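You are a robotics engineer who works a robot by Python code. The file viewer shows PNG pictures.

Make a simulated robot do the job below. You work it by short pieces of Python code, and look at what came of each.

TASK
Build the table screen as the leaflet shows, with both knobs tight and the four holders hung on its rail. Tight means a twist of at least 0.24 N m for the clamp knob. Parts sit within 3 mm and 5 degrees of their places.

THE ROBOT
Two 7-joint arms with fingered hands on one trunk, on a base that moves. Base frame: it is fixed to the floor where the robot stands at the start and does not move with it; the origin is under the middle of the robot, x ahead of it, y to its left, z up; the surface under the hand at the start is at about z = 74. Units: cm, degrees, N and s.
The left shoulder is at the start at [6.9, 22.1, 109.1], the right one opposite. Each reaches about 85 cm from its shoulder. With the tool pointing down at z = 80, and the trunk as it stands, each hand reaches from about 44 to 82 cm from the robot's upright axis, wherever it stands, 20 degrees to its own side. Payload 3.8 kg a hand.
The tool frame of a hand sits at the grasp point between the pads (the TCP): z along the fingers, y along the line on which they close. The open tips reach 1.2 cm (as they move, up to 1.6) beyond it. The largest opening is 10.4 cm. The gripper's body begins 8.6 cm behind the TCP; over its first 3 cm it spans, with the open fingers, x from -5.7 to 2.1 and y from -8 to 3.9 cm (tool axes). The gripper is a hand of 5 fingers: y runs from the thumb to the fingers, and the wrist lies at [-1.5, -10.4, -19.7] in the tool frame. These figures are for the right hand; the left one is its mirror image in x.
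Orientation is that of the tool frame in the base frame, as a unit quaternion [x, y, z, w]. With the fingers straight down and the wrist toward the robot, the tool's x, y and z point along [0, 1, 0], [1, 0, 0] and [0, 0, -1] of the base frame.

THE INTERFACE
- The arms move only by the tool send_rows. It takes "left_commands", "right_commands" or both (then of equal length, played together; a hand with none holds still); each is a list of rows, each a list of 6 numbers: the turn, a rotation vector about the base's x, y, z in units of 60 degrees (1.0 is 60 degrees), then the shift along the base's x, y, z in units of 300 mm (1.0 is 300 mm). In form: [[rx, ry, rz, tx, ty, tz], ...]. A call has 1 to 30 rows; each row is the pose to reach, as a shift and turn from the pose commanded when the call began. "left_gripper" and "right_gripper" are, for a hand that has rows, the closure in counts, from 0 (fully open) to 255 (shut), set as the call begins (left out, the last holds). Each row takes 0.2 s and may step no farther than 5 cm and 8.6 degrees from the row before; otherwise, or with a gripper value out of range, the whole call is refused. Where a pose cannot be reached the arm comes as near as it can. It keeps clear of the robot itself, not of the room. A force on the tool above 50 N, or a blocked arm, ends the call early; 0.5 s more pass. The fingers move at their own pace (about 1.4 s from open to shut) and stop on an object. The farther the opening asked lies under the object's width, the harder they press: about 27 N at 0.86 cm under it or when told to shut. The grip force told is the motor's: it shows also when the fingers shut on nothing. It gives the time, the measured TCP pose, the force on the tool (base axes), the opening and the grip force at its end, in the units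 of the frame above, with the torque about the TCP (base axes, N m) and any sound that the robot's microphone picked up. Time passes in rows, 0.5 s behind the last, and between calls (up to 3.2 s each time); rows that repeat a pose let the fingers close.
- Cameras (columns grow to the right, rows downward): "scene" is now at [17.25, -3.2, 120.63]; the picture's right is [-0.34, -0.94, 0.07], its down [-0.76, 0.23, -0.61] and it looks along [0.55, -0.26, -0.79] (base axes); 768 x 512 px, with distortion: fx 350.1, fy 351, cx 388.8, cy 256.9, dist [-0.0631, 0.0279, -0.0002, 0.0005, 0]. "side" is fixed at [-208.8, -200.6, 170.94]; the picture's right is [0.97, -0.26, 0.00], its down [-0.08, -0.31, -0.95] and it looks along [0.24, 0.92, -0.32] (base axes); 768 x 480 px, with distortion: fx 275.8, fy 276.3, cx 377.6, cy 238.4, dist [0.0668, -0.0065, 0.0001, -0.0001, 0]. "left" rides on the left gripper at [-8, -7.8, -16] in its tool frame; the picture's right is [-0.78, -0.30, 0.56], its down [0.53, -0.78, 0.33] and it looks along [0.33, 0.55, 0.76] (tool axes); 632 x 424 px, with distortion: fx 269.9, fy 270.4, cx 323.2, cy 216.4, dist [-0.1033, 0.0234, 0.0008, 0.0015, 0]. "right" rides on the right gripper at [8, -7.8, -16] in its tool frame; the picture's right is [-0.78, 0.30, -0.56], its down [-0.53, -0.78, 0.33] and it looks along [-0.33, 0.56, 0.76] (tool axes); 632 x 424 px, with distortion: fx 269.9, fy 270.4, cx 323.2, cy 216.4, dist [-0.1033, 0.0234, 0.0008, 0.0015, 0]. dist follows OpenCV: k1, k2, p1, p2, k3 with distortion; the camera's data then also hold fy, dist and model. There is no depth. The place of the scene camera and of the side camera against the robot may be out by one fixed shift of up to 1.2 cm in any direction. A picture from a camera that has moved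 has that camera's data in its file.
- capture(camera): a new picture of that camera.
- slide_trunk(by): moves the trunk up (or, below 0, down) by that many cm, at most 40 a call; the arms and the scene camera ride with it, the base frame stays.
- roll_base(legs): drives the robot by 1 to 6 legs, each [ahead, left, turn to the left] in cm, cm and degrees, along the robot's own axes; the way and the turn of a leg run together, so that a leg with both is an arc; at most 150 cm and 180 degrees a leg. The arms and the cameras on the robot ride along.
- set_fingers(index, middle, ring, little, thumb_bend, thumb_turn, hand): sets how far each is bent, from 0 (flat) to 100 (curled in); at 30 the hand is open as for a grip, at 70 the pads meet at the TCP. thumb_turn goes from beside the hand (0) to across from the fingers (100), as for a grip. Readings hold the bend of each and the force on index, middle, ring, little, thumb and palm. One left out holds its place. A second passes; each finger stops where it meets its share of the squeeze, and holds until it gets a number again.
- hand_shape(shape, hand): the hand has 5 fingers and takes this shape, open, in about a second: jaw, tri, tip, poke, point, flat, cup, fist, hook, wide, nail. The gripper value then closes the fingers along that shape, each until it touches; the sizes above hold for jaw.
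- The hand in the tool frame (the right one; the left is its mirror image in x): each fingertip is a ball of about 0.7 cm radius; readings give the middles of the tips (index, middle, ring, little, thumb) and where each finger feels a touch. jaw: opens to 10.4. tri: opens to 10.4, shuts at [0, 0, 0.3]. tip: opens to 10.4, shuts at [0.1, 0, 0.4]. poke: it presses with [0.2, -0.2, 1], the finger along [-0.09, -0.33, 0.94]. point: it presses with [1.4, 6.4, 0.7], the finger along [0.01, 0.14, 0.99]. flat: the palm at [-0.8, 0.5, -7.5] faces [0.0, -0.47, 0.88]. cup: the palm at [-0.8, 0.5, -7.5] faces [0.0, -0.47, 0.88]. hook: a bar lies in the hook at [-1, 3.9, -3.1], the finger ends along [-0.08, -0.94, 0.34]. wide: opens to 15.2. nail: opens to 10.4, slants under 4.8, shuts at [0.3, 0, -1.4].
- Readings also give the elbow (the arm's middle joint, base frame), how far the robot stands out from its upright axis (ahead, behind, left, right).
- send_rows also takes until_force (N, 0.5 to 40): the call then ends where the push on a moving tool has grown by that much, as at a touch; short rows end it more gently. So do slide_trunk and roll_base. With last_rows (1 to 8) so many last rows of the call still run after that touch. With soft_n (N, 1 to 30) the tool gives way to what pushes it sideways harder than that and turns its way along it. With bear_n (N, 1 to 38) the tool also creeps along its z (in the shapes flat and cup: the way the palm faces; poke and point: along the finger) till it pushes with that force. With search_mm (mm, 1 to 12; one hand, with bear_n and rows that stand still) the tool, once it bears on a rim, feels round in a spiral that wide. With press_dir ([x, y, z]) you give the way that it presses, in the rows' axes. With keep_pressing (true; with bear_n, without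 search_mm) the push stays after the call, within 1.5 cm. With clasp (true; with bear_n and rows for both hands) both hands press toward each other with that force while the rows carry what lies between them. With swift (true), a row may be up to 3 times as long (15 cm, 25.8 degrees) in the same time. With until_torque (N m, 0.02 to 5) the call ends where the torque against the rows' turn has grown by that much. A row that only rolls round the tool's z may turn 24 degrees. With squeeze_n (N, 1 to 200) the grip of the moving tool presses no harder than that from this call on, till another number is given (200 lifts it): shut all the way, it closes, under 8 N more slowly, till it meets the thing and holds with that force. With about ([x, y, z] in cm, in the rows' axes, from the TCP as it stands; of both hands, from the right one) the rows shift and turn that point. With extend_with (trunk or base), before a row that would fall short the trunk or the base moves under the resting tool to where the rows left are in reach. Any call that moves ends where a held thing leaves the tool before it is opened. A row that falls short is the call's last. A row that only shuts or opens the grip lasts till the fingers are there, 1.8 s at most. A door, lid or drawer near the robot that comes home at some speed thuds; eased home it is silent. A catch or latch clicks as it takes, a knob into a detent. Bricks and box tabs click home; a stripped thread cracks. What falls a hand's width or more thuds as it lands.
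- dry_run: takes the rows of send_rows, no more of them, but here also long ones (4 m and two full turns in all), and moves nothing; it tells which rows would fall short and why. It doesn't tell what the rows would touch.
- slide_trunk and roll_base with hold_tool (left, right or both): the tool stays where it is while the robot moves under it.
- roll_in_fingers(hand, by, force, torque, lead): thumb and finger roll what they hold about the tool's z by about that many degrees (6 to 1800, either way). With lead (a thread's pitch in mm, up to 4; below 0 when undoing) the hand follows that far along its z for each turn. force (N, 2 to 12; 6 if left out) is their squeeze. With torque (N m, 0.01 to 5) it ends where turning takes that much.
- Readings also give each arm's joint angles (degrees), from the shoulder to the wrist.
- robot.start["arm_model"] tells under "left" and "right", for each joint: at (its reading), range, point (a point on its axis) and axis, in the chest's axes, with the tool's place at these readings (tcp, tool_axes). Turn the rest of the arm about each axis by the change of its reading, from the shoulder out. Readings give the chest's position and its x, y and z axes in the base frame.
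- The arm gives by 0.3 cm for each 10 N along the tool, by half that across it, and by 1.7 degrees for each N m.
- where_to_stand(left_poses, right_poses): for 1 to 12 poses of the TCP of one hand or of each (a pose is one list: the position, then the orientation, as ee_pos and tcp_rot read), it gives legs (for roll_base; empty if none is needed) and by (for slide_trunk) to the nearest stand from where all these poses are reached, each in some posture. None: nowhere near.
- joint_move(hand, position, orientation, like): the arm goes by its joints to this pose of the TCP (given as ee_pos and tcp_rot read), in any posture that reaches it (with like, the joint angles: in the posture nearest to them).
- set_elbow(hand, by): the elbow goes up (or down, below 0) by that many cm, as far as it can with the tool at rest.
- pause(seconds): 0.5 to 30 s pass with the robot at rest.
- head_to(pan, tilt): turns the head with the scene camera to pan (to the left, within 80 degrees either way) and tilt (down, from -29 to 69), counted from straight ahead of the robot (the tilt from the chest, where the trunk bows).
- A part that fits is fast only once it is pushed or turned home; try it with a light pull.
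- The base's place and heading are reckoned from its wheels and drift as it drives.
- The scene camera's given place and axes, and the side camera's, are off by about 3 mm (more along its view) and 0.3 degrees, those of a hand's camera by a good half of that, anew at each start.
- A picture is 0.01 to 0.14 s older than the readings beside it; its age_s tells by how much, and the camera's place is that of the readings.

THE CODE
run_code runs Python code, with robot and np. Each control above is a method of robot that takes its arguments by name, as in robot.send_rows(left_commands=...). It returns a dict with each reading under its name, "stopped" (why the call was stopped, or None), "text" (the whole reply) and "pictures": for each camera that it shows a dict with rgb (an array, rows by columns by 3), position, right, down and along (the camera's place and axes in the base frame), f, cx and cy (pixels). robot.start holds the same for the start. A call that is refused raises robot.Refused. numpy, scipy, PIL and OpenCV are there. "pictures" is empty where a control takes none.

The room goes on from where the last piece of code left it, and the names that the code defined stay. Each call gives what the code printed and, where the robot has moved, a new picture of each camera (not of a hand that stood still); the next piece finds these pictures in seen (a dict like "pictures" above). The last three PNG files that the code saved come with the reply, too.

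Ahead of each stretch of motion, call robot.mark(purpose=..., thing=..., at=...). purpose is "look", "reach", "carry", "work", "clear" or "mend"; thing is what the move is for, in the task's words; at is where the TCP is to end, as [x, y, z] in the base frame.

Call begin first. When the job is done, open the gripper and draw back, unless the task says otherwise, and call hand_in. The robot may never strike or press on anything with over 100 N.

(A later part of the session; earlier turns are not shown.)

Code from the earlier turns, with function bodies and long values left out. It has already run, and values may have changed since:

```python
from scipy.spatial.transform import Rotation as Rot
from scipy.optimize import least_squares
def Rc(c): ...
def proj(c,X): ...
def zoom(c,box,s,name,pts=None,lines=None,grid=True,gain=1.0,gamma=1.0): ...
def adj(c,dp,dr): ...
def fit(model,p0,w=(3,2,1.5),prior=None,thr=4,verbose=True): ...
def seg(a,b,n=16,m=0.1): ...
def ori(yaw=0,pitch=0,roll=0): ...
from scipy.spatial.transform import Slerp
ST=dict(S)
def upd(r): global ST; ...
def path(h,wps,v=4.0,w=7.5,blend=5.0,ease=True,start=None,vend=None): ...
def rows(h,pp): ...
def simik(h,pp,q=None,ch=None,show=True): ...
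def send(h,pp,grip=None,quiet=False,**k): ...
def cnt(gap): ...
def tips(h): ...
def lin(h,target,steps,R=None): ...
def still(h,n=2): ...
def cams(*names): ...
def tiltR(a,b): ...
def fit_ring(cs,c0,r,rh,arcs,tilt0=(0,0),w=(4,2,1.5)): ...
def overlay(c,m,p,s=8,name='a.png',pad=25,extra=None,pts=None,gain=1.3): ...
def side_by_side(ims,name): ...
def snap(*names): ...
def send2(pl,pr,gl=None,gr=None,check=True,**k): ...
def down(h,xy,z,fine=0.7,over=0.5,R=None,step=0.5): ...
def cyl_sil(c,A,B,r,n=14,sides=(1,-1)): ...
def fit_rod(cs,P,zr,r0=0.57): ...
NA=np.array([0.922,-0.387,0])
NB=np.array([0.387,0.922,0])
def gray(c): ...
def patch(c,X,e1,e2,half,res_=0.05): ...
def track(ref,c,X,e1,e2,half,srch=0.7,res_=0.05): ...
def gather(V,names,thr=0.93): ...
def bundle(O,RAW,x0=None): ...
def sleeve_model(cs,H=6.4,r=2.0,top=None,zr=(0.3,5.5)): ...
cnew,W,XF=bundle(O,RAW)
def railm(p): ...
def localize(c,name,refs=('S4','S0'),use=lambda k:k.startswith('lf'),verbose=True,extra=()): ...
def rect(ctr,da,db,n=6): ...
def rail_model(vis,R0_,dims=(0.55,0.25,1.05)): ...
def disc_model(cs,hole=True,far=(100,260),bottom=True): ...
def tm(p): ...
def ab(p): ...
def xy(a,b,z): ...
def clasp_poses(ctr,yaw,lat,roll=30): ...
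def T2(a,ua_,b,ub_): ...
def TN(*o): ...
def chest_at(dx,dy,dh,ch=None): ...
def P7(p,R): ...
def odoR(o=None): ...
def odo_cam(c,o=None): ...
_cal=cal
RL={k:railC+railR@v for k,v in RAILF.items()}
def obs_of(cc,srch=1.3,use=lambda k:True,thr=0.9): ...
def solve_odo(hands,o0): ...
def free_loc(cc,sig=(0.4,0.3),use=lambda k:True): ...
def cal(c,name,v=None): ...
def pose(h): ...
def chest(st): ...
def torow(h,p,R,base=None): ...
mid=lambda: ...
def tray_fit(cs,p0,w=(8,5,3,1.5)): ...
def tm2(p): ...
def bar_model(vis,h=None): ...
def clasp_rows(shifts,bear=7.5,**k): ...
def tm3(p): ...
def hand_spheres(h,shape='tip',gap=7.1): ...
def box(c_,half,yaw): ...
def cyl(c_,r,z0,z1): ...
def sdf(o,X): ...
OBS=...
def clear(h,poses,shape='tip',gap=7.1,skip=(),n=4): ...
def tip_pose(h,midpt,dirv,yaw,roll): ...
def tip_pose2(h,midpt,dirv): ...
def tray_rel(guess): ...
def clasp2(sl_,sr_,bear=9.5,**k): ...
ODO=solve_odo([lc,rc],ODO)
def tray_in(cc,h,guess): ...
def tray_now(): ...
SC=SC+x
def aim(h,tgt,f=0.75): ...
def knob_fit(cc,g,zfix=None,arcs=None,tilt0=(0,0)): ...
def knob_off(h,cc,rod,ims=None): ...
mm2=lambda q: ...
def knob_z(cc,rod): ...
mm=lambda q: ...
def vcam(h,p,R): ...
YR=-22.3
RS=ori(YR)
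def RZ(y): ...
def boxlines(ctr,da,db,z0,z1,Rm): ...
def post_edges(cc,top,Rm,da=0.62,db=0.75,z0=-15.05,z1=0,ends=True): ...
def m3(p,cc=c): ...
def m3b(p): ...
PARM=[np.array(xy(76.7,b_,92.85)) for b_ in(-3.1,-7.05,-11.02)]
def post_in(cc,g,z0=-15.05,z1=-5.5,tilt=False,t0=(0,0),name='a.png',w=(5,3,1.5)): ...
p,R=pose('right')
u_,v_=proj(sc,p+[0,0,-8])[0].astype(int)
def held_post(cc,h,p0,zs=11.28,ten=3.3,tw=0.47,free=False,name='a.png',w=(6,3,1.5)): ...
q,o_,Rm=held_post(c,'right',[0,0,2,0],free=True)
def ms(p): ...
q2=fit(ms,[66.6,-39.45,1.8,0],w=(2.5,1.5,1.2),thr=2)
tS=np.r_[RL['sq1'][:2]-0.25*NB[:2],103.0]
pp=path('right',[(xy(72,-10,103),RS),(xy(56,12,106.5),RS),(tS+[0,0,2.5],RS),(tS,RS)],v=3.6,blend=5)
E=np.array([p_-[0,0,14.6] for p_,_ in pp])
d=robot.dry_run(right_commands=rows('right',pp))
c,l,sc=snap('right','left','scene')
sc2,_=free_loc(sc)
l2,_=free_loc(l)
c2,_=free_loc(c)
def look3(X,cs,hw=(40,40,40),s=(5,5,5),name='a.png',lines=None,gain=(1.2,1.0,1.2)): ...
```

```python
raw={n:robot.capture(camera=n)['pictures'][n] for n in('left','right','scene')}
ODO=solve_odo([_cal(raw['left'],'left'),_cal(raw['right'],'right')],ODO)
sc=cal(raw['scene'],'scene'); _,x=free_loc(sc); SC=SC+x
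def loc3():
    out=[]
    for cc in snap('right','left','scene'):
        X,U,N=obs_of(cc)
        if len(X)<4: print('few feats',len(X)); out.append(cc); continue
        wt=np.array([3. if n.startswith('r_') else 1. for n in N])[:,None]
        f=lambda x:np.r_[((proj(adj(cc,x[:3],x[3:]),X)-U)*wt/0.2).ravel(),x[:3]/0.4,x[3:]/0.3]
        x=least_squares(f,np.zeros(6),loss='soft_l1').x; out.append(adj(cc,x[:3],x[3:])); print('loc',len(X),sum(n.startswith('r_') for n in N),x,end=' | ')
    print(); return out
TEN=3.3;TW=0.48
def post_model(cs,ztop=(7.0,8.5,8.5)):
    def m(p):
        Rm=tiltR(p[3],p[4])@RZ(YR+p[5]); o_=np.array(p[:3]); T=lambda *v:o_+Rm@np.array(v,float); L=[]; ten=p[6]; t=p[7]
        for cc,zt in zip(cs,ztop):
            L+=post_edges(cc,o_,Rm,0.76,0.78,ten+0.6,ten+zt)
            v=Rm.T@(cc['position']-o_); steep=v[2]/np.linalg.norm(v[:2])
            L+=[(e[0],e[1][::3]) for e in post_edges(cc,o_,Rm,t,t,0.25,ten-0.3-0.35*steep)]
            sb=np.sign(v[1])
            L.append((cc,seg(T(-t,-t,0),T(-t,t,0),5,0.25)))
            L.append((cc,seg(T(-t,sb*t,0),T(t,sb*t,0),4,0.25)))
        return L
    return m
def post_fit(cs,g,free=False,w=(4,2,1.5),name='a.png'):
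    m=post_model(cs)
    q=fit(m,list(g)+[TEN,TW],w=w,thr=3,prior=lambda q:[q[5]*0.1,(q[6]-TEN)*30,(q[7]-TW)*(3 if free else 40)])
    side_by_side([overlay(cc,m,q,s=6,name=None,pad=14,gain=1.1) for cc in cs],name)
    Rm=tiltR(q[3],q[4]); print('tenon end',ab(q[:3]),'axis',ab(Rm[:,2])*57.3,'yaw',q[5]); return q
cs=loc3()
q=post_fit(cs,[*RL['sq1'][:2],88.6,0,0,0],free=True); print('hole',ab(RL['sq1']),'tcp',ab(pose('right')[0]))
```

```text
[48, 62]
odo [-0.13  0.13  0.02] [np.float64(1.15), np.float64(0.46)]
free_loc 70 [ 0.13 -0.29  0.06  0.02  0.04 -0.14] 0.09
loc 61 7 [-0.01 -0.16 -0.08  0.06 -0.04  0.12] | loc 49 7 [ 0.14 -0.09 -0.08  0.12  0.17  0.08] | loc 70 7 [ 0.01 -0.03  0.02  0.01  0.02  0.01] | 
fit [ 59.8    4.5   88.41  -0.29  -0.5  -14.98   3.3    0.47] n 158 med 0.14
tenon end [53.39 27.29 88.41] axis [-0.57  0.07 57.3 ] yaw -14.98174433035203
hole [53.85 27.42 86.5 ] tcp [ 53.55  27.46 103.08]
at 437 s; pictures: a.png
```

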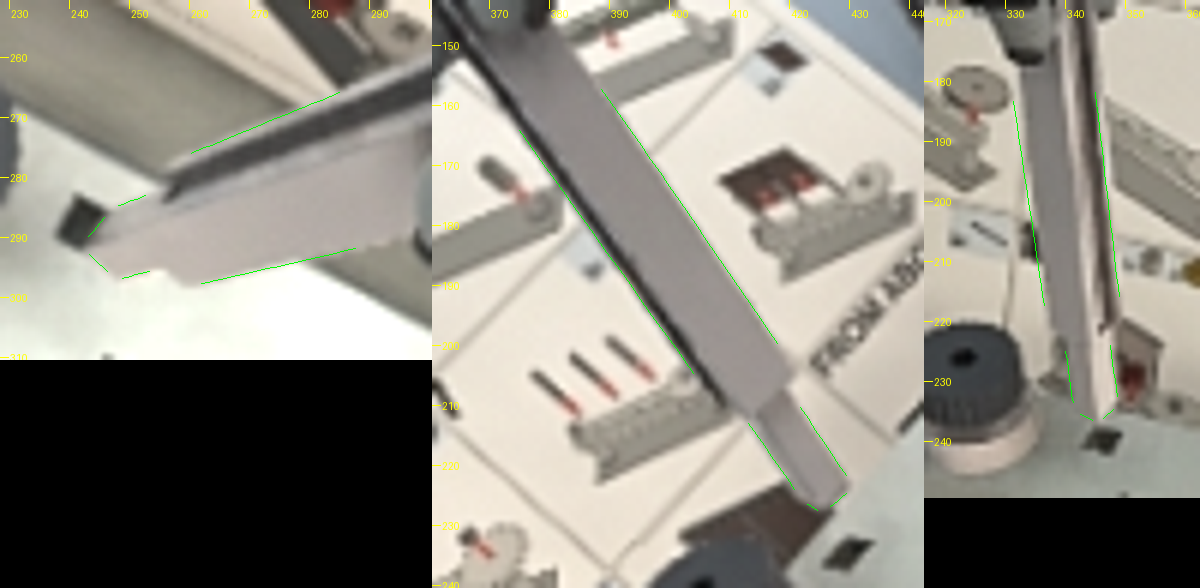

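```python
def correct(h,Pobj,Robj,Pt,Rt,gain=0.8,dead=0.0):
    """TCP pose that takes the held thing from (Pobj,Robj) to (Pt,Rt); sideways part scaled by gain"""
    p,R=pose(h); dR=Rt@Robj.T; d=np.array(Pt)-Pobj; d[:2]*=gain
    if np.linalg.norm(d[:2])<dead: d[:2]=0
    return Pobj+d+dR@(p-Pobj),dR@R
def approach(h,P1,R1,n=5):
    p,R=pose(h); sl=Slerp([0,1],Rot.from_matrix([R,R1]))
    fz=np.interp(np.arange(1,n+1)/n,[0,.2,.4,.6,.8,1],[0,.12,.38,.68,.9,1]); fx=np.interp(np.arange(1,n+1)/n,[0,.2,.4,.6,1],[0,.35,.8,1,1])
    return [(np.r_[p[:2]+(P1[:2]-p[:2])*a_,p[2]+(P1[2]-p[2])*b_],sl(a_).as_matrix()) for a_,b_ in zip(fx,fz)]
P1,R1=correct('right',q[:3],tiltR(q[3],q[4])@RZ(q[5]),RL['sq1']+[0,0,0.45],np.eye(3),0.85)
r=send('right',approach('right',P1,R1,6),until_force=3)
cs=loc3(); q=post_fit(cs,[*RL['sq1'][:2],86.95,0,0,0]); print('off',ab(RL['sq1']-q[:3]))
```

```text
t 438.9 stopped: None
  right [ 60.54   4.69 101.61] z [-0.01  0.   -1.  ] y [ 0.99 -0.13 -0.01] F [0.5, -0.2, -1.5] M [0.0, 0.0, -0.02] gap 0.92 grip 11.3 ff [5.3, 8.8, 0.0, 0.0, 11.5, 0.0]
   q [101.4, 2.9, -95.4, 67.3, 62.8, -75.0, 73.2] tips [[0.91, 0.98, 0.4], [-0.74, 0.92, 0.37], [-2.5, -0.58, -6.44], [-3.67, -0.57, -7.01], [-0.08, -1.57, 0.26]]
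   right_touch : [[0.47, 0.7, 0.37], [-0.79, 0.46, 0.41], None, None, [-0.15, -1.03, 0.35]]
   right joints allow a turn about the tool's z of : [40.0, -90.0]
loc 48 4 [-0.14 -0.14 -0.06  0.06 -0.21  0.22] | loc 49 7 [ 0.12 -0.09 -0.11  0.09  0.14  0.09] | loc 70 6 [-0.01 -0.    0.02  0.01  0.    0.01] | 
fit [ 60.4    4.37  86.45  -1.39  -1.83 -12.96   3.3    0.49] n 175 med 0.36
tenon end [53.99 27.41 86.45] axis [-2.23  0.57 57.25] yaw -12.959625145879109
off [-0.14  0.01  0.05]
at 439 s; pictures: scene, right, side, a.png
```

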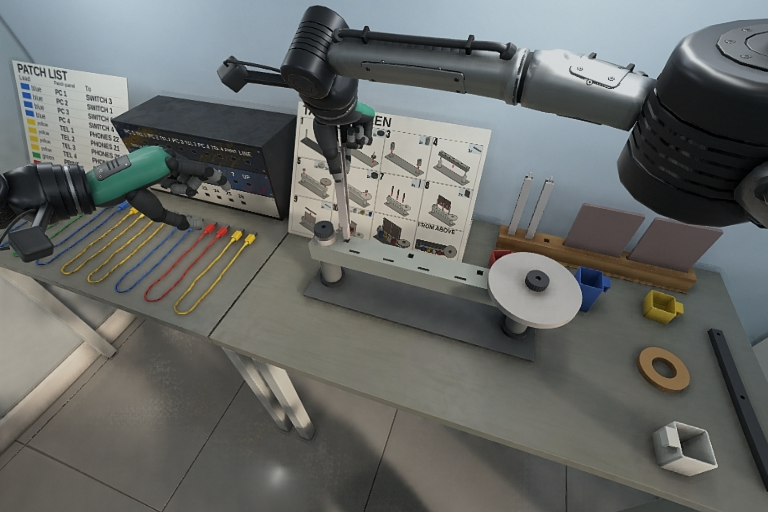

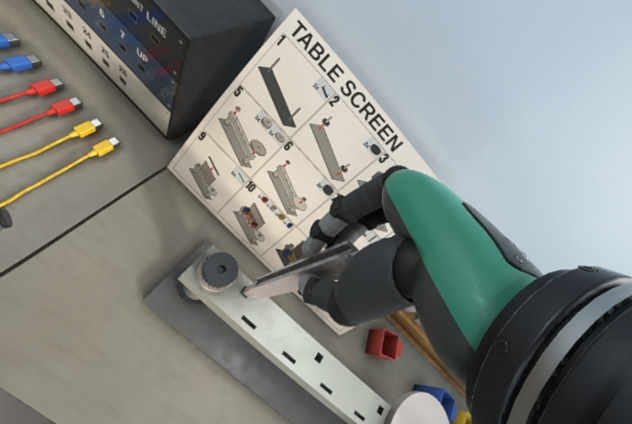

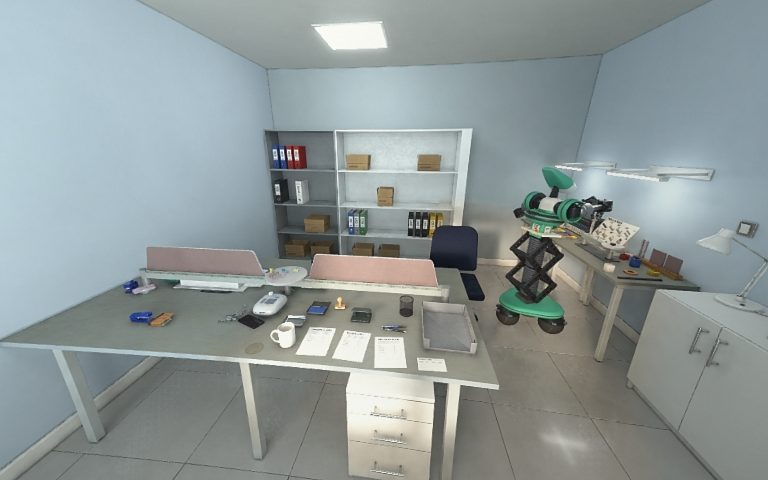

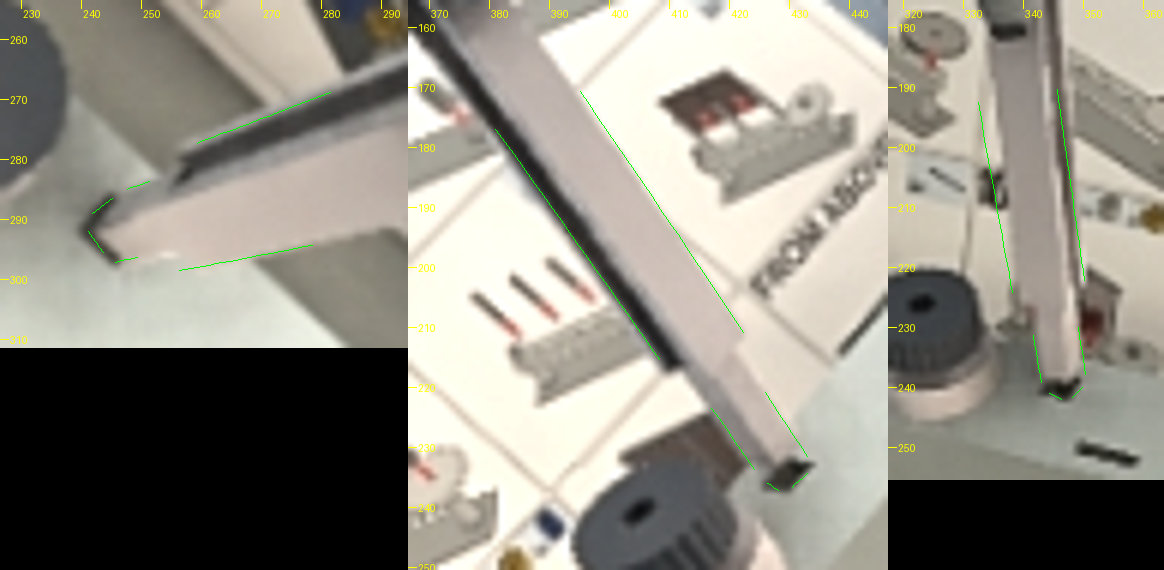

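```python
def to_cam(cc,P,Rm): M=Rc(cc); return M@(np.array(P)-cc['position']),M@Rm
def from_cam(cc,rel): M=Rc(cc).T; return cc['position']+M@rel[0],M@rel[1]
q0=np.array([59.8,4.5,88.41,-0.29,-0.5,-14.98])
REL=to_cam(c2,q0[:3],tiltR(q0[3],q0[4])@RZ(YR+q0[5]))
Pn,Rn=from_cam(cs[0],REL); print('pred tenon end',ab(Pn),'off',ab(RL['sq1']-Pn),'axis',ab(Rn[:,2])*57.3,'yaw',np.degrees(np.arctan2(Rn[1,0],Rn[0,0]))-YR)
look3(RL['sq1']+[0,0,1.5],cs,hw=(16,18,16),s=(13,11,13),name='a.png',gain=(1,0.9,1))
look3(RL['sq1']+[0,0,1.5],cs,hw=(16,18,16),s=(13,11,13),name='b.png',gain=(1,0.9,1),lines=boxlines(Pn,0.47,0.47,0,3.3,Rn)+boxlines(Pn,0.76,0.78,3.3,8,Rn))
```

```text
pred tenon end [53.94 27.38 87.08] off [-0.09  0.04 -0.58] axis [-0.42 -0.03 57.3 ] yaw -0.07463646239416732
at 439 s; pictures: a.png, b.png
```

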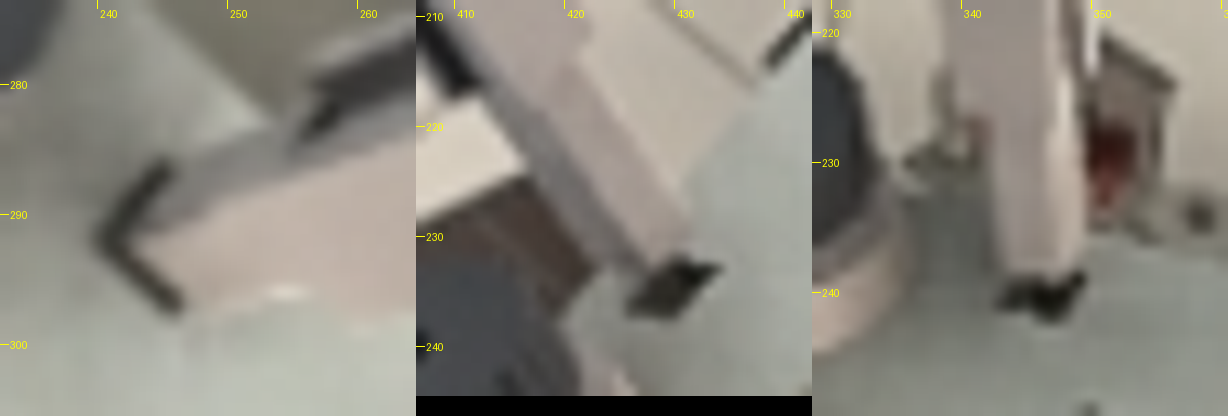

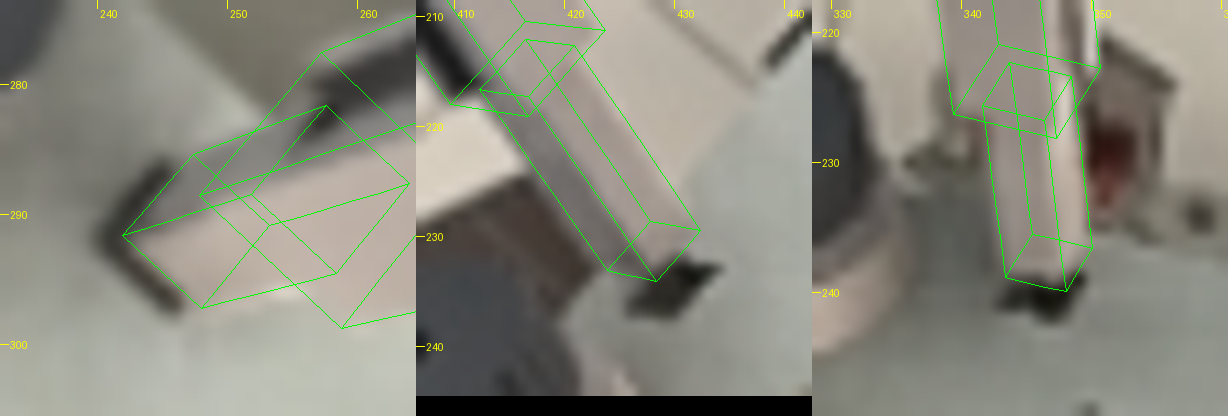

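```python
p,R=pose('right'); zseat=p[2]-(Pn[2]-86.5)-3.3; print('seat z',zseat)
dz=[0.15,0.35,0.55,0.75,1.0,1.35,1.75,2.15,2.55,2.95,3.3,3.6,3.8,3.95,4.1,4.25]
d_=-0.04*NA
r=send('right',[(p+d_-[0,0,z],R) for z in dz],until_force=5)
print('left to go',pose('right')[0][2]-zseat)
cs=loc3(); look3(RL['sq1']+[0,0,1.5],cs,hw=(22,25,22),s=(9,8,9),gain=(1,0.9,1))
```

```text
seat z 97.73078559134129
t 441.8 stopped: stopped in row 12 (right hand): the force on the tool changed by as much as was asked; the commanded pose now lies on the row's line, as far along as the tool got
  right [60.55  4.79 98.7 ] z [-0.01  0.   -1.  ] y [ 0.99 -0.13 -0.01] F [-2.1, 0.7, 1.8] M [-0.02, -0.05, 0.09] gap 0.64 grip 16.2 ff [1.2, 9.6, 0.1, 0.1, 12.1, 0.0]
   q [98.4, 2.6, -96.6, 67.2, 60.1, -73.2, 74.8] tips [[0.66, 0.31, 0.24], [-1.08, 0.91, 0.41], [-2.57, -0.36, -6.61], [-3.62, -0.61, -7.04], [-0.15, -1.17, 0.17]]
   right_touch : [[0.39, 0.29, 0.01], [-1.02, 0.57, 0.65], None, None, [-0.14, -0.89, 0.25]]
   right joints allow a turn about the tool's z of : [40.0, -90.0]
   stopped in row 12 (right hand) : the force on the tool changed by as much as was asked; the commanded pose now lies on the row's line, as far along as the tool got
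left to go 0.9692144086587149
loc 49 4 [ 0.16 -0.21 -0.17 -0.04  0.1   0.1 ] | loc 45 6 [ 0.19 -0.22 -0.05  0.06  0.14  0.07] | loc 64 6 [ 0.06 -0.05  0.02  0.02  0.04  0.01] |
at 442 s; pictures: scene, right, side, a.png
```

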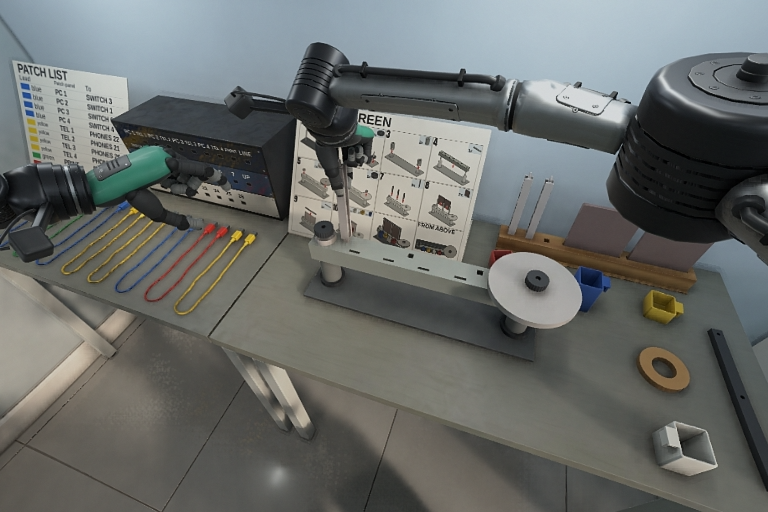

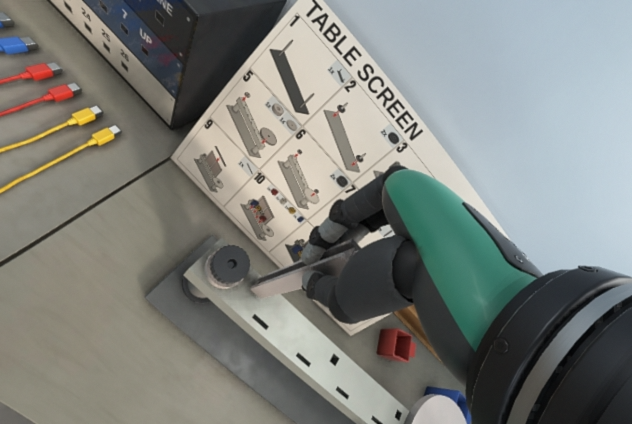

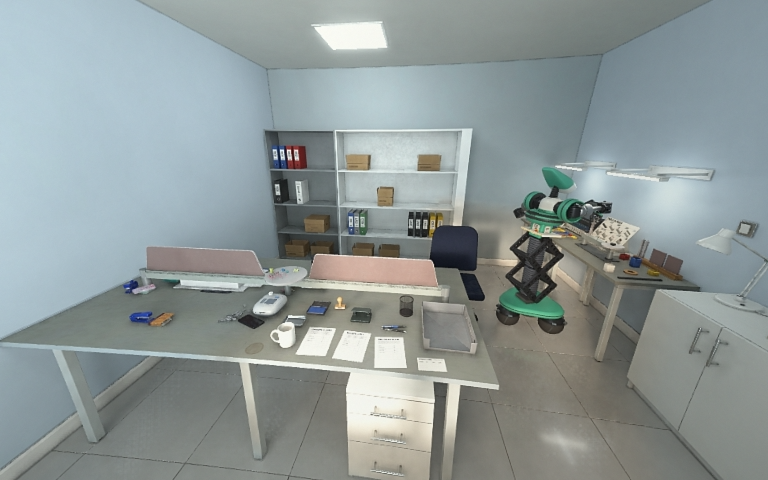

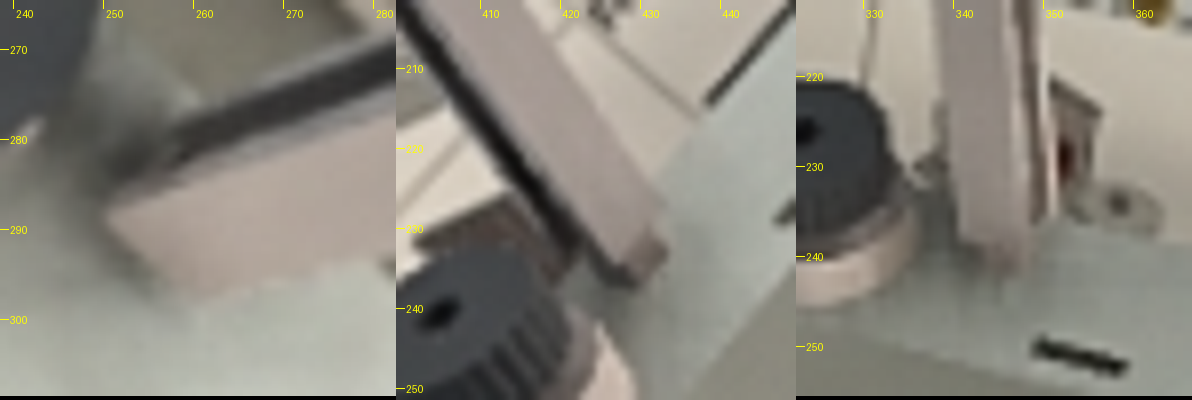

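```python
robot.mark(purpose='work',thing='post',at=[60.55,4.79,97.7])
p,R=pose('right')
r=send('right',[(p-[0,0,z],R) for z in(0.2,0.4,0.6,0.8,1.0,1.15,1.3,1.45)],until_force=14)
print('left to go',pose('right')[0][2]-zseat)
cs=loc3(); look3(RL['sq1']+[0,0,1.5],cs,hw=(22,25,22),s=(9,8,9),gain=(1,0.9,1),lines=None)
look3(RL['sq1']+[0,0,1.5],cs,hw=(22,25,22),s=(9,8,9),gain=(1,0.9,1),name='b.png',lines=boxlines(RL['sq1'],0.76,0.78,0,5,RZ(YR)))
```

```text
t 443.9 stopped: None
  right [60.49  4.82 97.69] z [-0.  0. -1.] y [ 0.99 -0.13 -0.  ] F [-2.3, 3.6, 8.9] M [-0.04, 0.04, 0.12] gap 0.82 grip 16.0 ff [0.2, 10.9, 0.0, 0.1, 14.2, 0.1]
   q [97.3, 2.6, -96.9, 67.2, 59.2, -72.4, 75.2] tips [[0.81, 0.51, 0.32], [-1.14, 0.99, 0.38], [-2.57, -0.36, -6.61], [-3.62, -0.61, -7.04], [-0.18, -1.24, 0.16]]
   right_touch : [None, [-1.06, 0.45, 0.44], None, None, [-0.36, -0.95, 0.21]]
   right joints allow a turn about the tool's z of : [40.0, -90.0]
left to go -0.04078559134129023
loc 46 4 [ 0.09 -0.2   0.03 -0.03 -0.07  0.1 ] | loc 44 6 [ 0.08 -0.27 -0.09  0.13  0.08  0.12] | loc 63 6 [-0.01 -0.06  0.02  0.02  0.    0.01] |
at 444 s; pictures: scene, right, side, a.png, b.png
```

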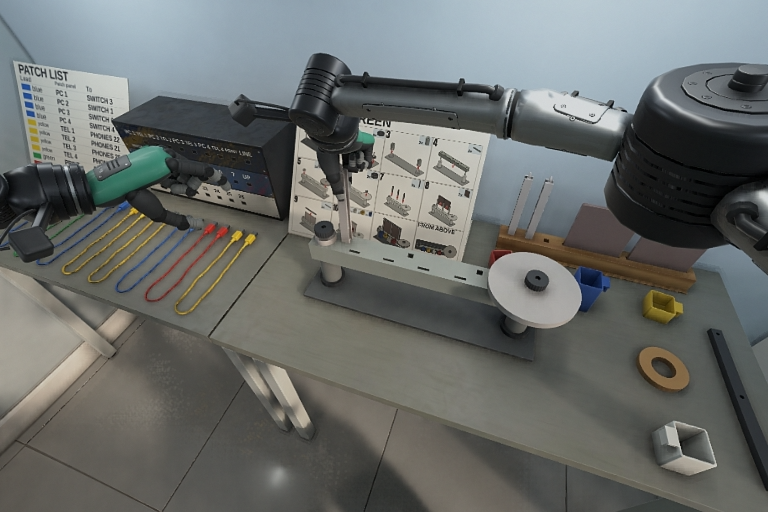

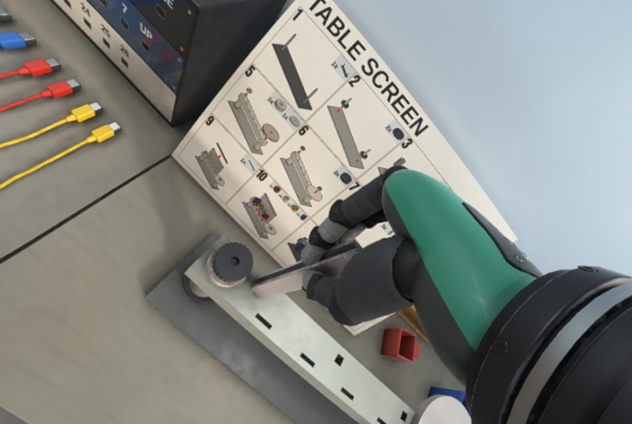

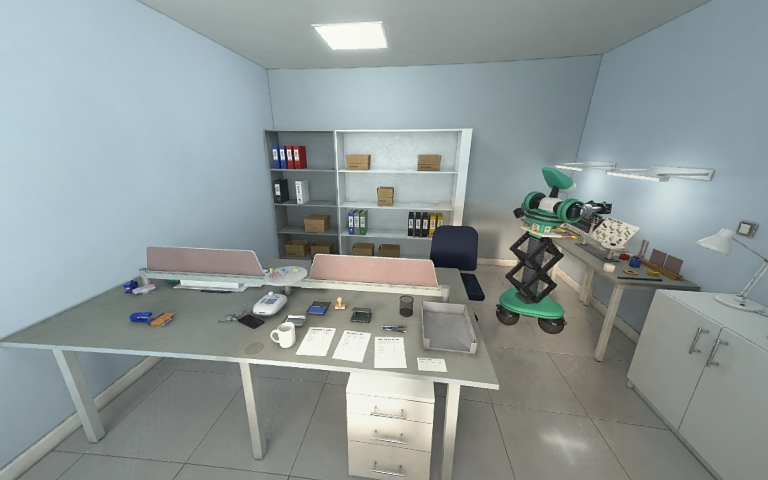

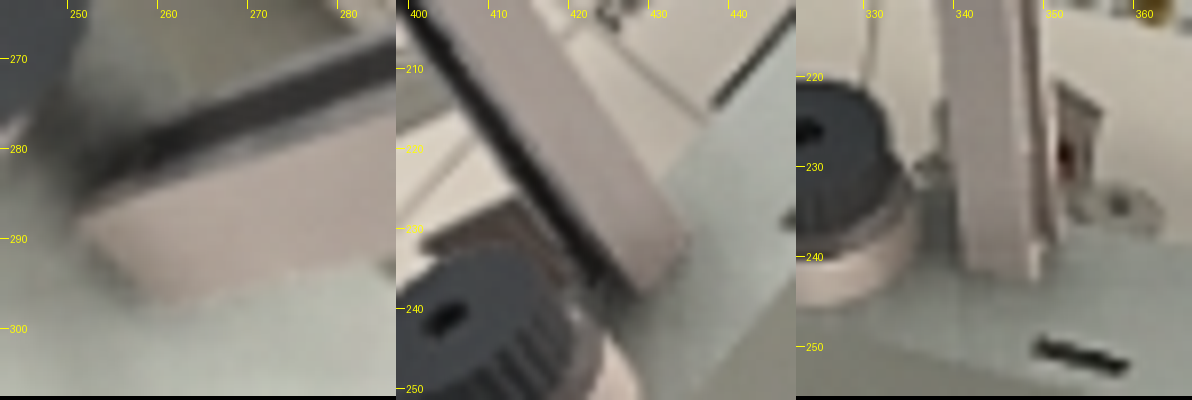

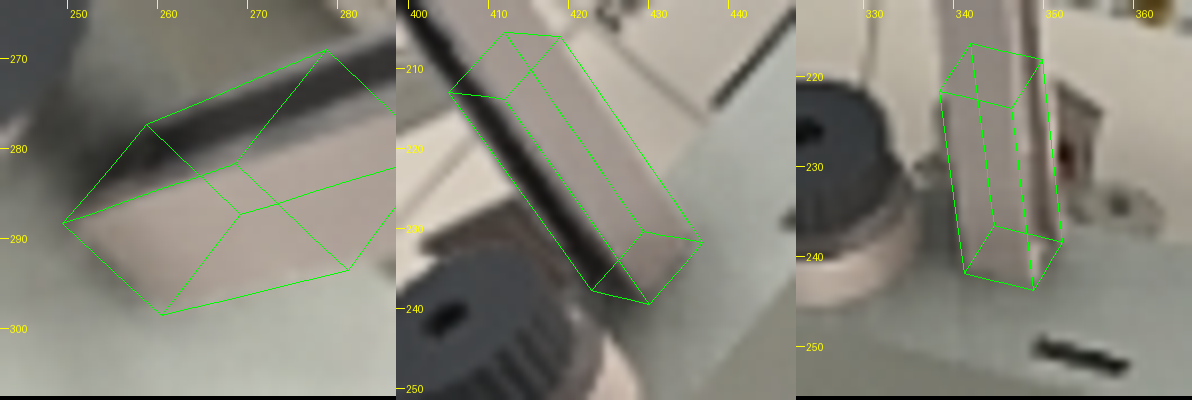

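```python
p,R=pose('right')
r=send('right',[(p+[-0.03,0.04,-z],R) for z in(0.15,0.3,0.45,0.6,0.75,0.9)],until_force=11)
print('left to go',pose('right')[0][2]-zseat)
cs=loc3(); look3(RL['sq1']+[0,0,1.5],cs,hw=(22,25,22),s=(9,8,9),gain=(1,0.9,1),lines=None)
look3(RL['sq1']+[0,0,1.5],cs,hw=(22,25,22),s=(9,8,9),gain=(1,0.9,1),name='b.png',lines=boxlines(RL['sq1'],0.76,0.78,0,5,RZ(YR)))
```

```text
t 445.5 stopped: None
  right [60.39  4.95 97.09] z [-0.  0. -1.] y [ 0.99 -0.13 -0.  ] F [-0.2, 4.0, 13.5] M [-0.07, 0.03, 0.14] gap 0.89 grip 16.3 ff [0.8, 14.5, 0.0, 0.0, 16.0, 0.0]
   q [96.6, 2.3, -97.1, 66.8, 58.6, -72.0, 75.5] tips [[0.72, 0.22, 0.07], [-1.2, 0.89, 0.23], [-2.57, -0.36, -6.61], [-3.62, -0.61, -7.04], [-0.11, -1.17, 0.24]]
   right_touch : [[0.22, 0.27, 0.05], [-1.07, 0.45, 0.28], None, None, [-0.21, -0.94, 0.27]]
   right joints allow a turn about the tool's z of : [40.0, -90.0]
left to go -0.6407855913412845
loc 43 3 [-0.   -0.13  0.14 -0.07 -0.03  0.12] | loc 43 6 [ 0.12 -0.17 -0.11  0.1   0.11  0.08] | loc 55 6 [ 0.01 -0.05  0.06  0.03  0.04  0.04] |
at 446 s; pictures: scene, right, side, a.png, b.png
```

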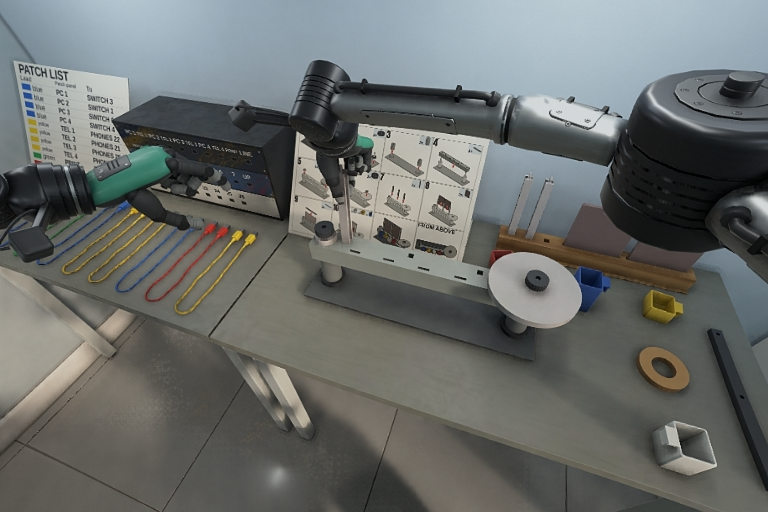

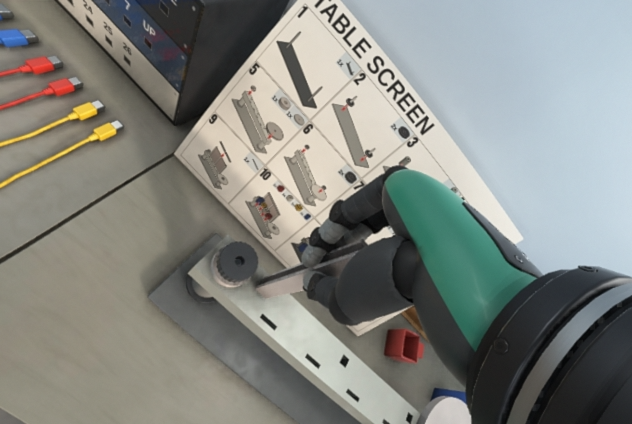

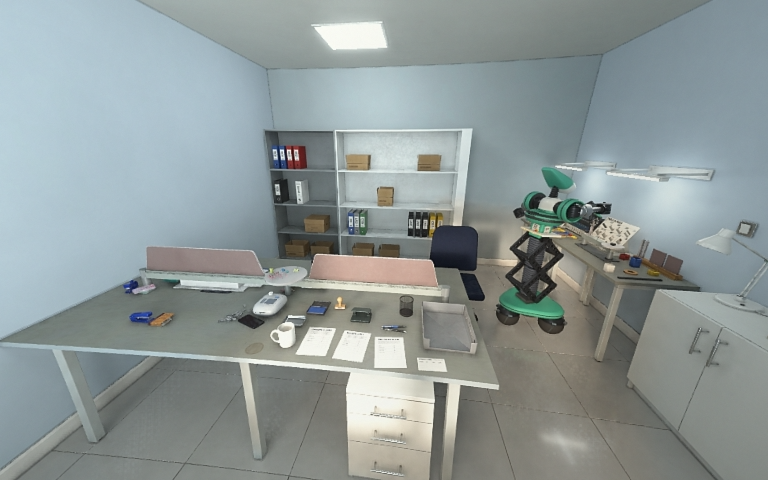

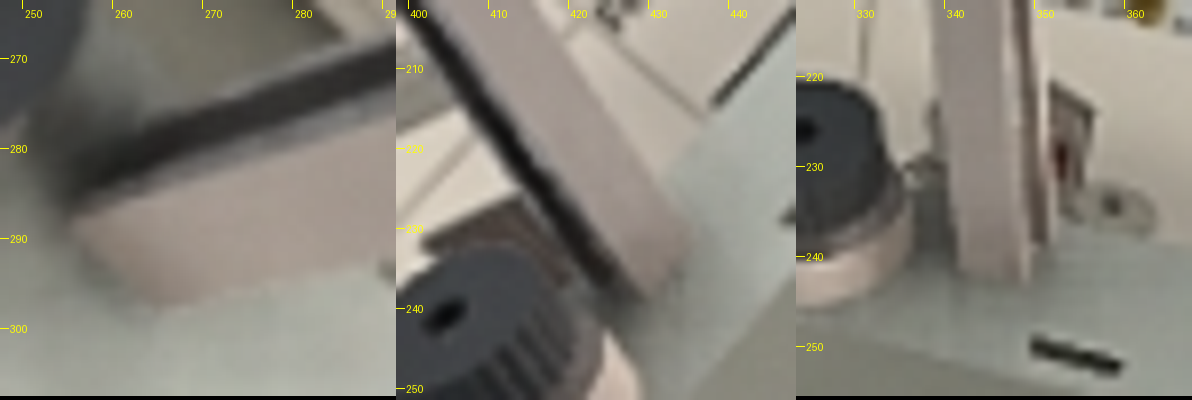

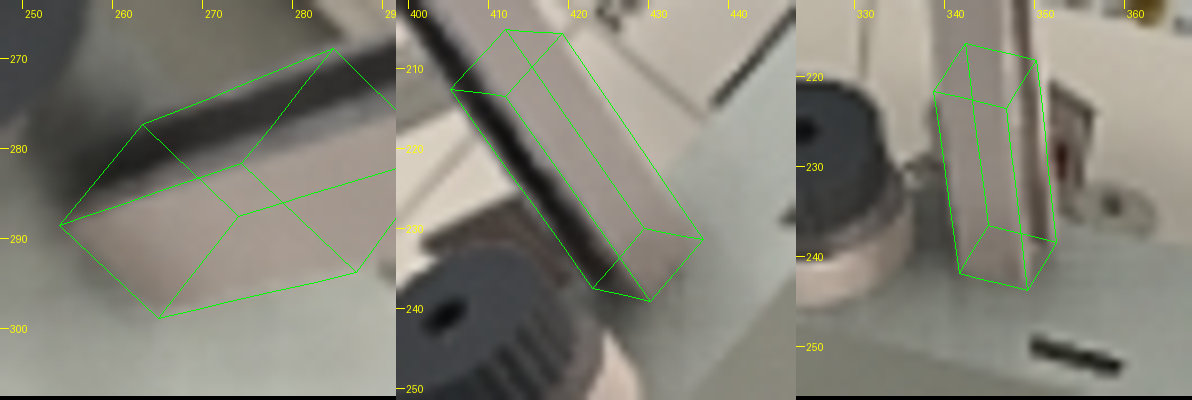

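```python
W['post1_L']=cs[1]; W['post1_S']=cs[2]
p,R=pose('right')
r=send('right',[(p+[0,-0.03,z],R) for z in(0.2,0.4,0.55,0.7,0.8,0.8,0.8)])
print(ST['right_mean force'])
cs=loc3(); look3(RL['sq1']+[0,0,1.5],cs,hw=(22,25,22),s=(9,8,9),gain=(1,0.9,1),lines=None)
```

```text
t 447.2 stopped: None
  right [60.49  4.73 97.11] z [-0.01 -0.   -1.  ] y [ 0.99 -0.13 -0.01] F [-0.9, 2.4, 2.9] M [-0.08, -0.01, -0.03] gap 0.78 grip 15.8 ff [10.7, 20.1, 0.0, 0.0, 16.3, 0.1]
   q [96.8, 2.5, -96.9, 67.0, 58.7, -72.5, 75.3] tips [[0.8, 0.19, 0.15], [-0.58, 1.02, 0.5], [-2.57, -0.36, -6.61], [-3.62, -0.61, -7.04], [-0.03, -1.27, 0.2]]
   left_mean force : [0.07, 0.18, 0.09]
   right_mean force : [-0.94, 2.09, 2.74]
   right_touch : [[0.44, 0.5, -0.2], [-0.24, 0.6, 0.55], None, None, [-0.08, -0.86, 0.32]]
   right joints allow a turn about the tool's z of : [40.0, -90.0]
[-0.94, 2.09, 2.74]
loc 45 4 [ 0.1  -0.26 -0.    0.05  0.1   0.26] | loc 44 6 [ 0.21 -0.06 -0.24 -0.05  0.22  0.02] | loc 60 6 [ 0.   -0.06  0.    0.02 -0.    0.03] |
at 447 s; pictures: scene, side, a.png
```

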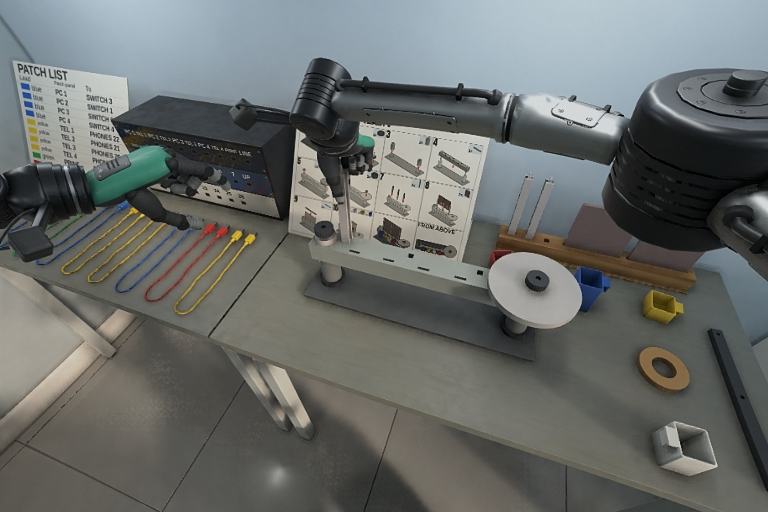

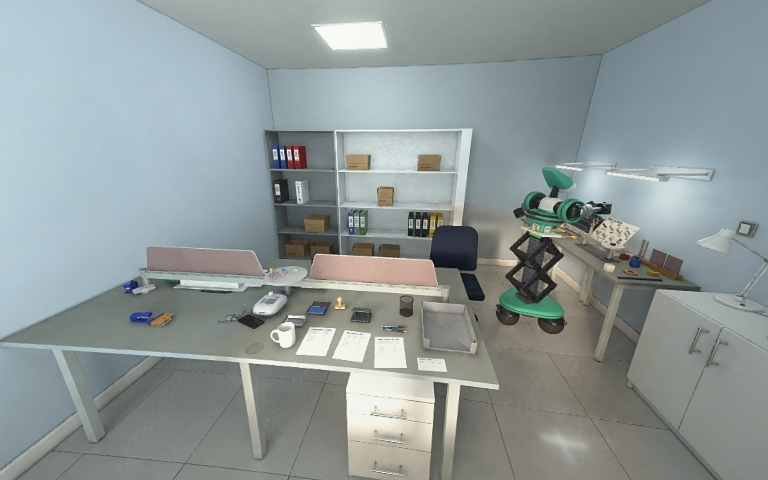

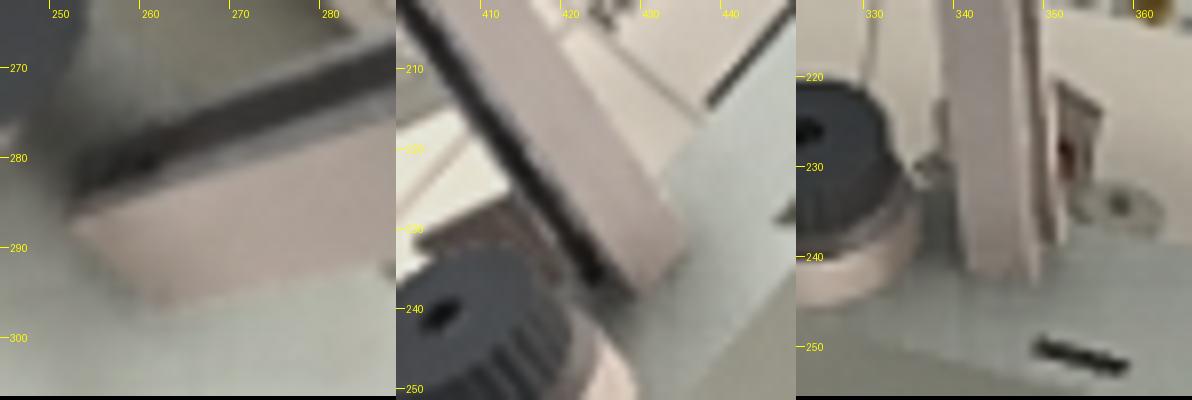

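```python
p,R=pose('right')
r=send('right',[(p+[0,0,z],R) for z in(0.15,0.3,0.45,0.6,0.6,0.6)])
cs=loc3(); look3(RL['sq1']+[0,0,1.5],cs,hw=(22,25,22),s=(9,8,9),gain=(1,0.9,1),lines=None)
```

```text
t 448.9 stopped: None
  right [60.51  4.74 97.36] z [-0.01  0.   -1.  ] y [ 0.99 -0.13 -0.01] F [-0.2, 5.6, -6.3] M [0.01, -0.06, 0.06] gap 0.77 grip 16.1 ff [3.0, 13.3, 0.1, 0.0, 12.9, 0.0]
   q [96.9, 2.7, -96.6, 67.3, 58.9, -72.7, 75.2] tips [[0.8, 0.47, 0.16], [-0.89, 1.04, 0.38], [-2.57, -0.36, -6.61], [-3.62, -0.61, -7.04], [-0.11, -1.17, 0.18]]
   left_mean force : [-0.08, -0.06, -0.19]
   right_mean force : [-0.27, 3.55, -5.53]
   right_touch : [[0.31, 0.55, 0.24], [-0.82, 0.61, 0.4], None, None, [-0.09, -0.92, 0.24]]
   right joints allow a turn about the tool's z of : [40.0, -90.0]
loc 44 4 [ 0.02 -0.06 -0.09 -0.01 -0.05  0.12] | loc 45 6 [ 0.16 -0.17 -0.03 -0.01  0.19  0.06] | loc 62 6 [ 0.03  0.06  0.01 -0.03  0.02  0.02] |
at 449 s; pictures: scene, side, a.png
```

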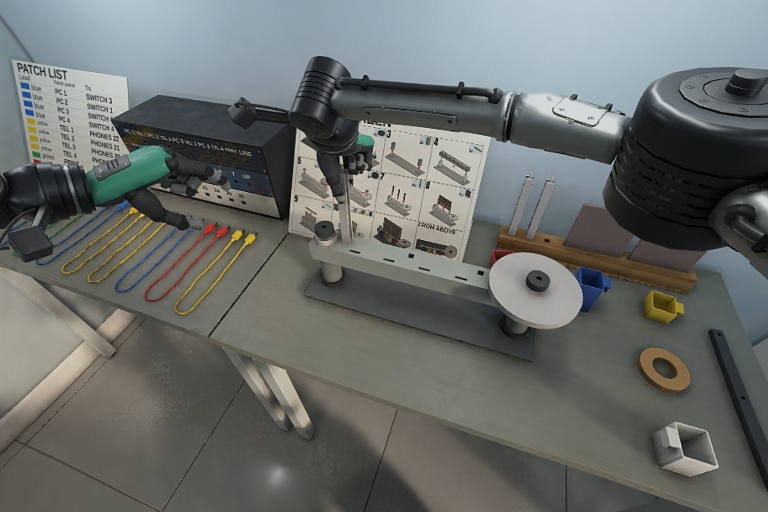

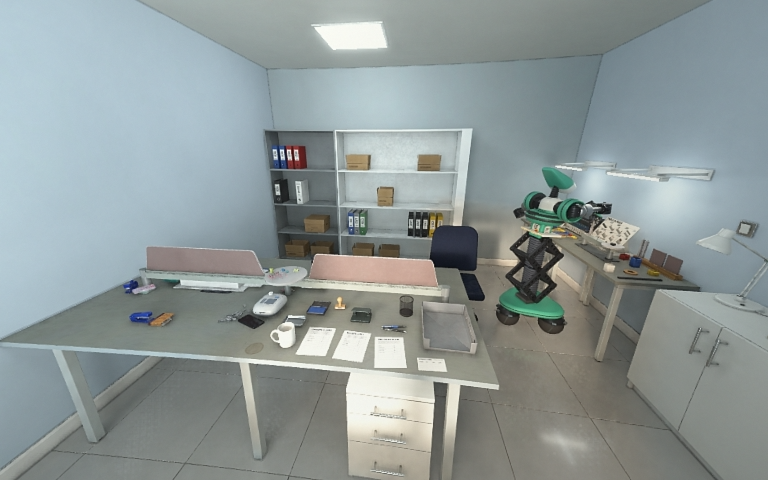

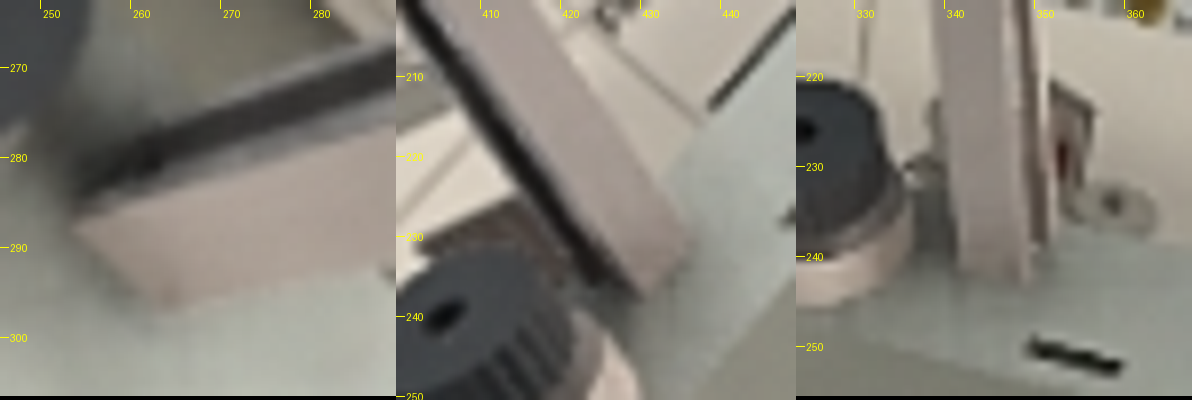

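```python
robot.mark(purpose='clear',thing='post',at=[60.5,4.7,106])
p,R=pose('right')
r=send('right',[(p-[0,0,0.3],R),(p-[0,0,0.3],R),(p+[0,0,0.3],R),(p+[0,0,2],R),(p+[0,0,4.5],R),(p+[0,0,7],R),(p+[0,0,8.7],R)],grip=cnt(4.6))
assert r['stopped'] is None
OBS.pop('post3'); OBS['P1']=box(RL['sq1']+[0,0,8.15],[0.76,0.78,8.15],YR)
r=robot.hand_shape(shape='tip',hand='right'); upd(r)
cs=loc3(); W['post1_top']=cs
robot.mark(purpose='reach',thing='post',at=[float(v) for v in PARM[1]+[0,0,-1.35]])
PARM=[np.array(xy(76.7,b_,92.85))+[-0.12,0.23,0]+0.2*NB for b_ in(-3.1,-7.05,-11.02)]; print([ab(v) for v in PARM])
pp=path('right',[(xy(62,14,107),ori(-15)),(PARM[1]+[-2,1.5,8],RS),(PARM[1]+[0,0,3.4],RS)],v=4,blend=5)
print(clear('right',pp[6:],gap=4.6,n=3),clear('right',pp[:6],gap=10,n=2))
r=send('right',pp,grip=cnt(4.6))
c,=snap('right'); q=post_in(c,PARM[1],z1=-0.5); print('post',ab(np.r_[q[:2],0]),'rel',RS.T@(np.r_[q[:2],89]-pose('right')[0]))
look3(RL['sq1']+[0,0,15],cs,hw=(30,25,22),s=(7,8,9),gain=(1,0.9,1),name='b.png',lines=boxlines(RL['sq1'],0.76,0.78,11,15.05,RZ(YR))+[seg(RL['sq1']+[0,0,15.05],RL['sq1']+[0,0,16.25],2,0)])
```

```text
t 450.7 stopped: None
  right [ 60.57   4.54 106.3 ] z [-0.01  0.   -1.  ] y [ 0.99 -0.13 -0.01] F [0.4, -0.6, 0.2] M [-0.01, -0.01, 0.0] gap 4.54 grip 0.0 ff [0.0, 0.0, 0.0, 0.0, 0.1, 0.1]
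   q [104.0, 2.8, -91.4, 66.2, 64.5, -79.0, 69.9] tips [[0.86, 3.07, 0.43], [-0.89, 2.92, 0.39], [-2.49, -0.72, -5.5], [-3.57, -0.81, -6.17], [-0.02, -3.05, 0.31]]
   right joints allow a turn about the tool's z of : [40.0, -90.0]
loc 60 3 [ 0.04 -0.12 -0.05 -0.03 -0.06  0.17] | loc 50 6 [ 0.18 -0.1  -0.02  0.1   0.08  0.09] | loc 72 6 [-0.   -0.03  0.02  0.02  0.01  0.02] | 
[array([76.49, -2.73, 92.85]), array([76.49, -6.68, 92.85]), array([ 76.49, -10.65,  92.85])]
[('post2', (2.2, 9)), ('wall', (2.7, 3)), ('post1', (3.4, 9))] [('P1', (4.5, 40)), ('leaflet', (8.4, 9))]
t 454.9 stopped: None
  right [ 67.58 -35.77  96.2 ] z [-0.  0. -1.] y [ 0.93 -0.37 -0.  ] F [-0.5, 0.1, -0.6] M [0.02, -0.01, -0.02] gap 4.49 grip 0.0 ff [0.1, 0.1, 0.0, 0.0, 0.1, 0.1]
   q [94.6, 39.7, -95.1, 60.6, 65.9, -57.4, 48.0] tips [[0.07, 3.05, 0.33], [-0.85, -0.44, -4.73], [-2.44, -0.68, -5.62], [-3.76, -0.73, -6.16], [0.01, -3.08, 0.28]]
   right joints allow a turn about the tool's z of : [50.0, -60.0]
fit [ 68.03 -35.42   0.    -0.01] n 50 med 0.11
post [76.43 -6.33  0.  ] rel [0.5  0.28 7.2 ]
at 455 s; pictures: scene, right, side, a.png, b.png
```

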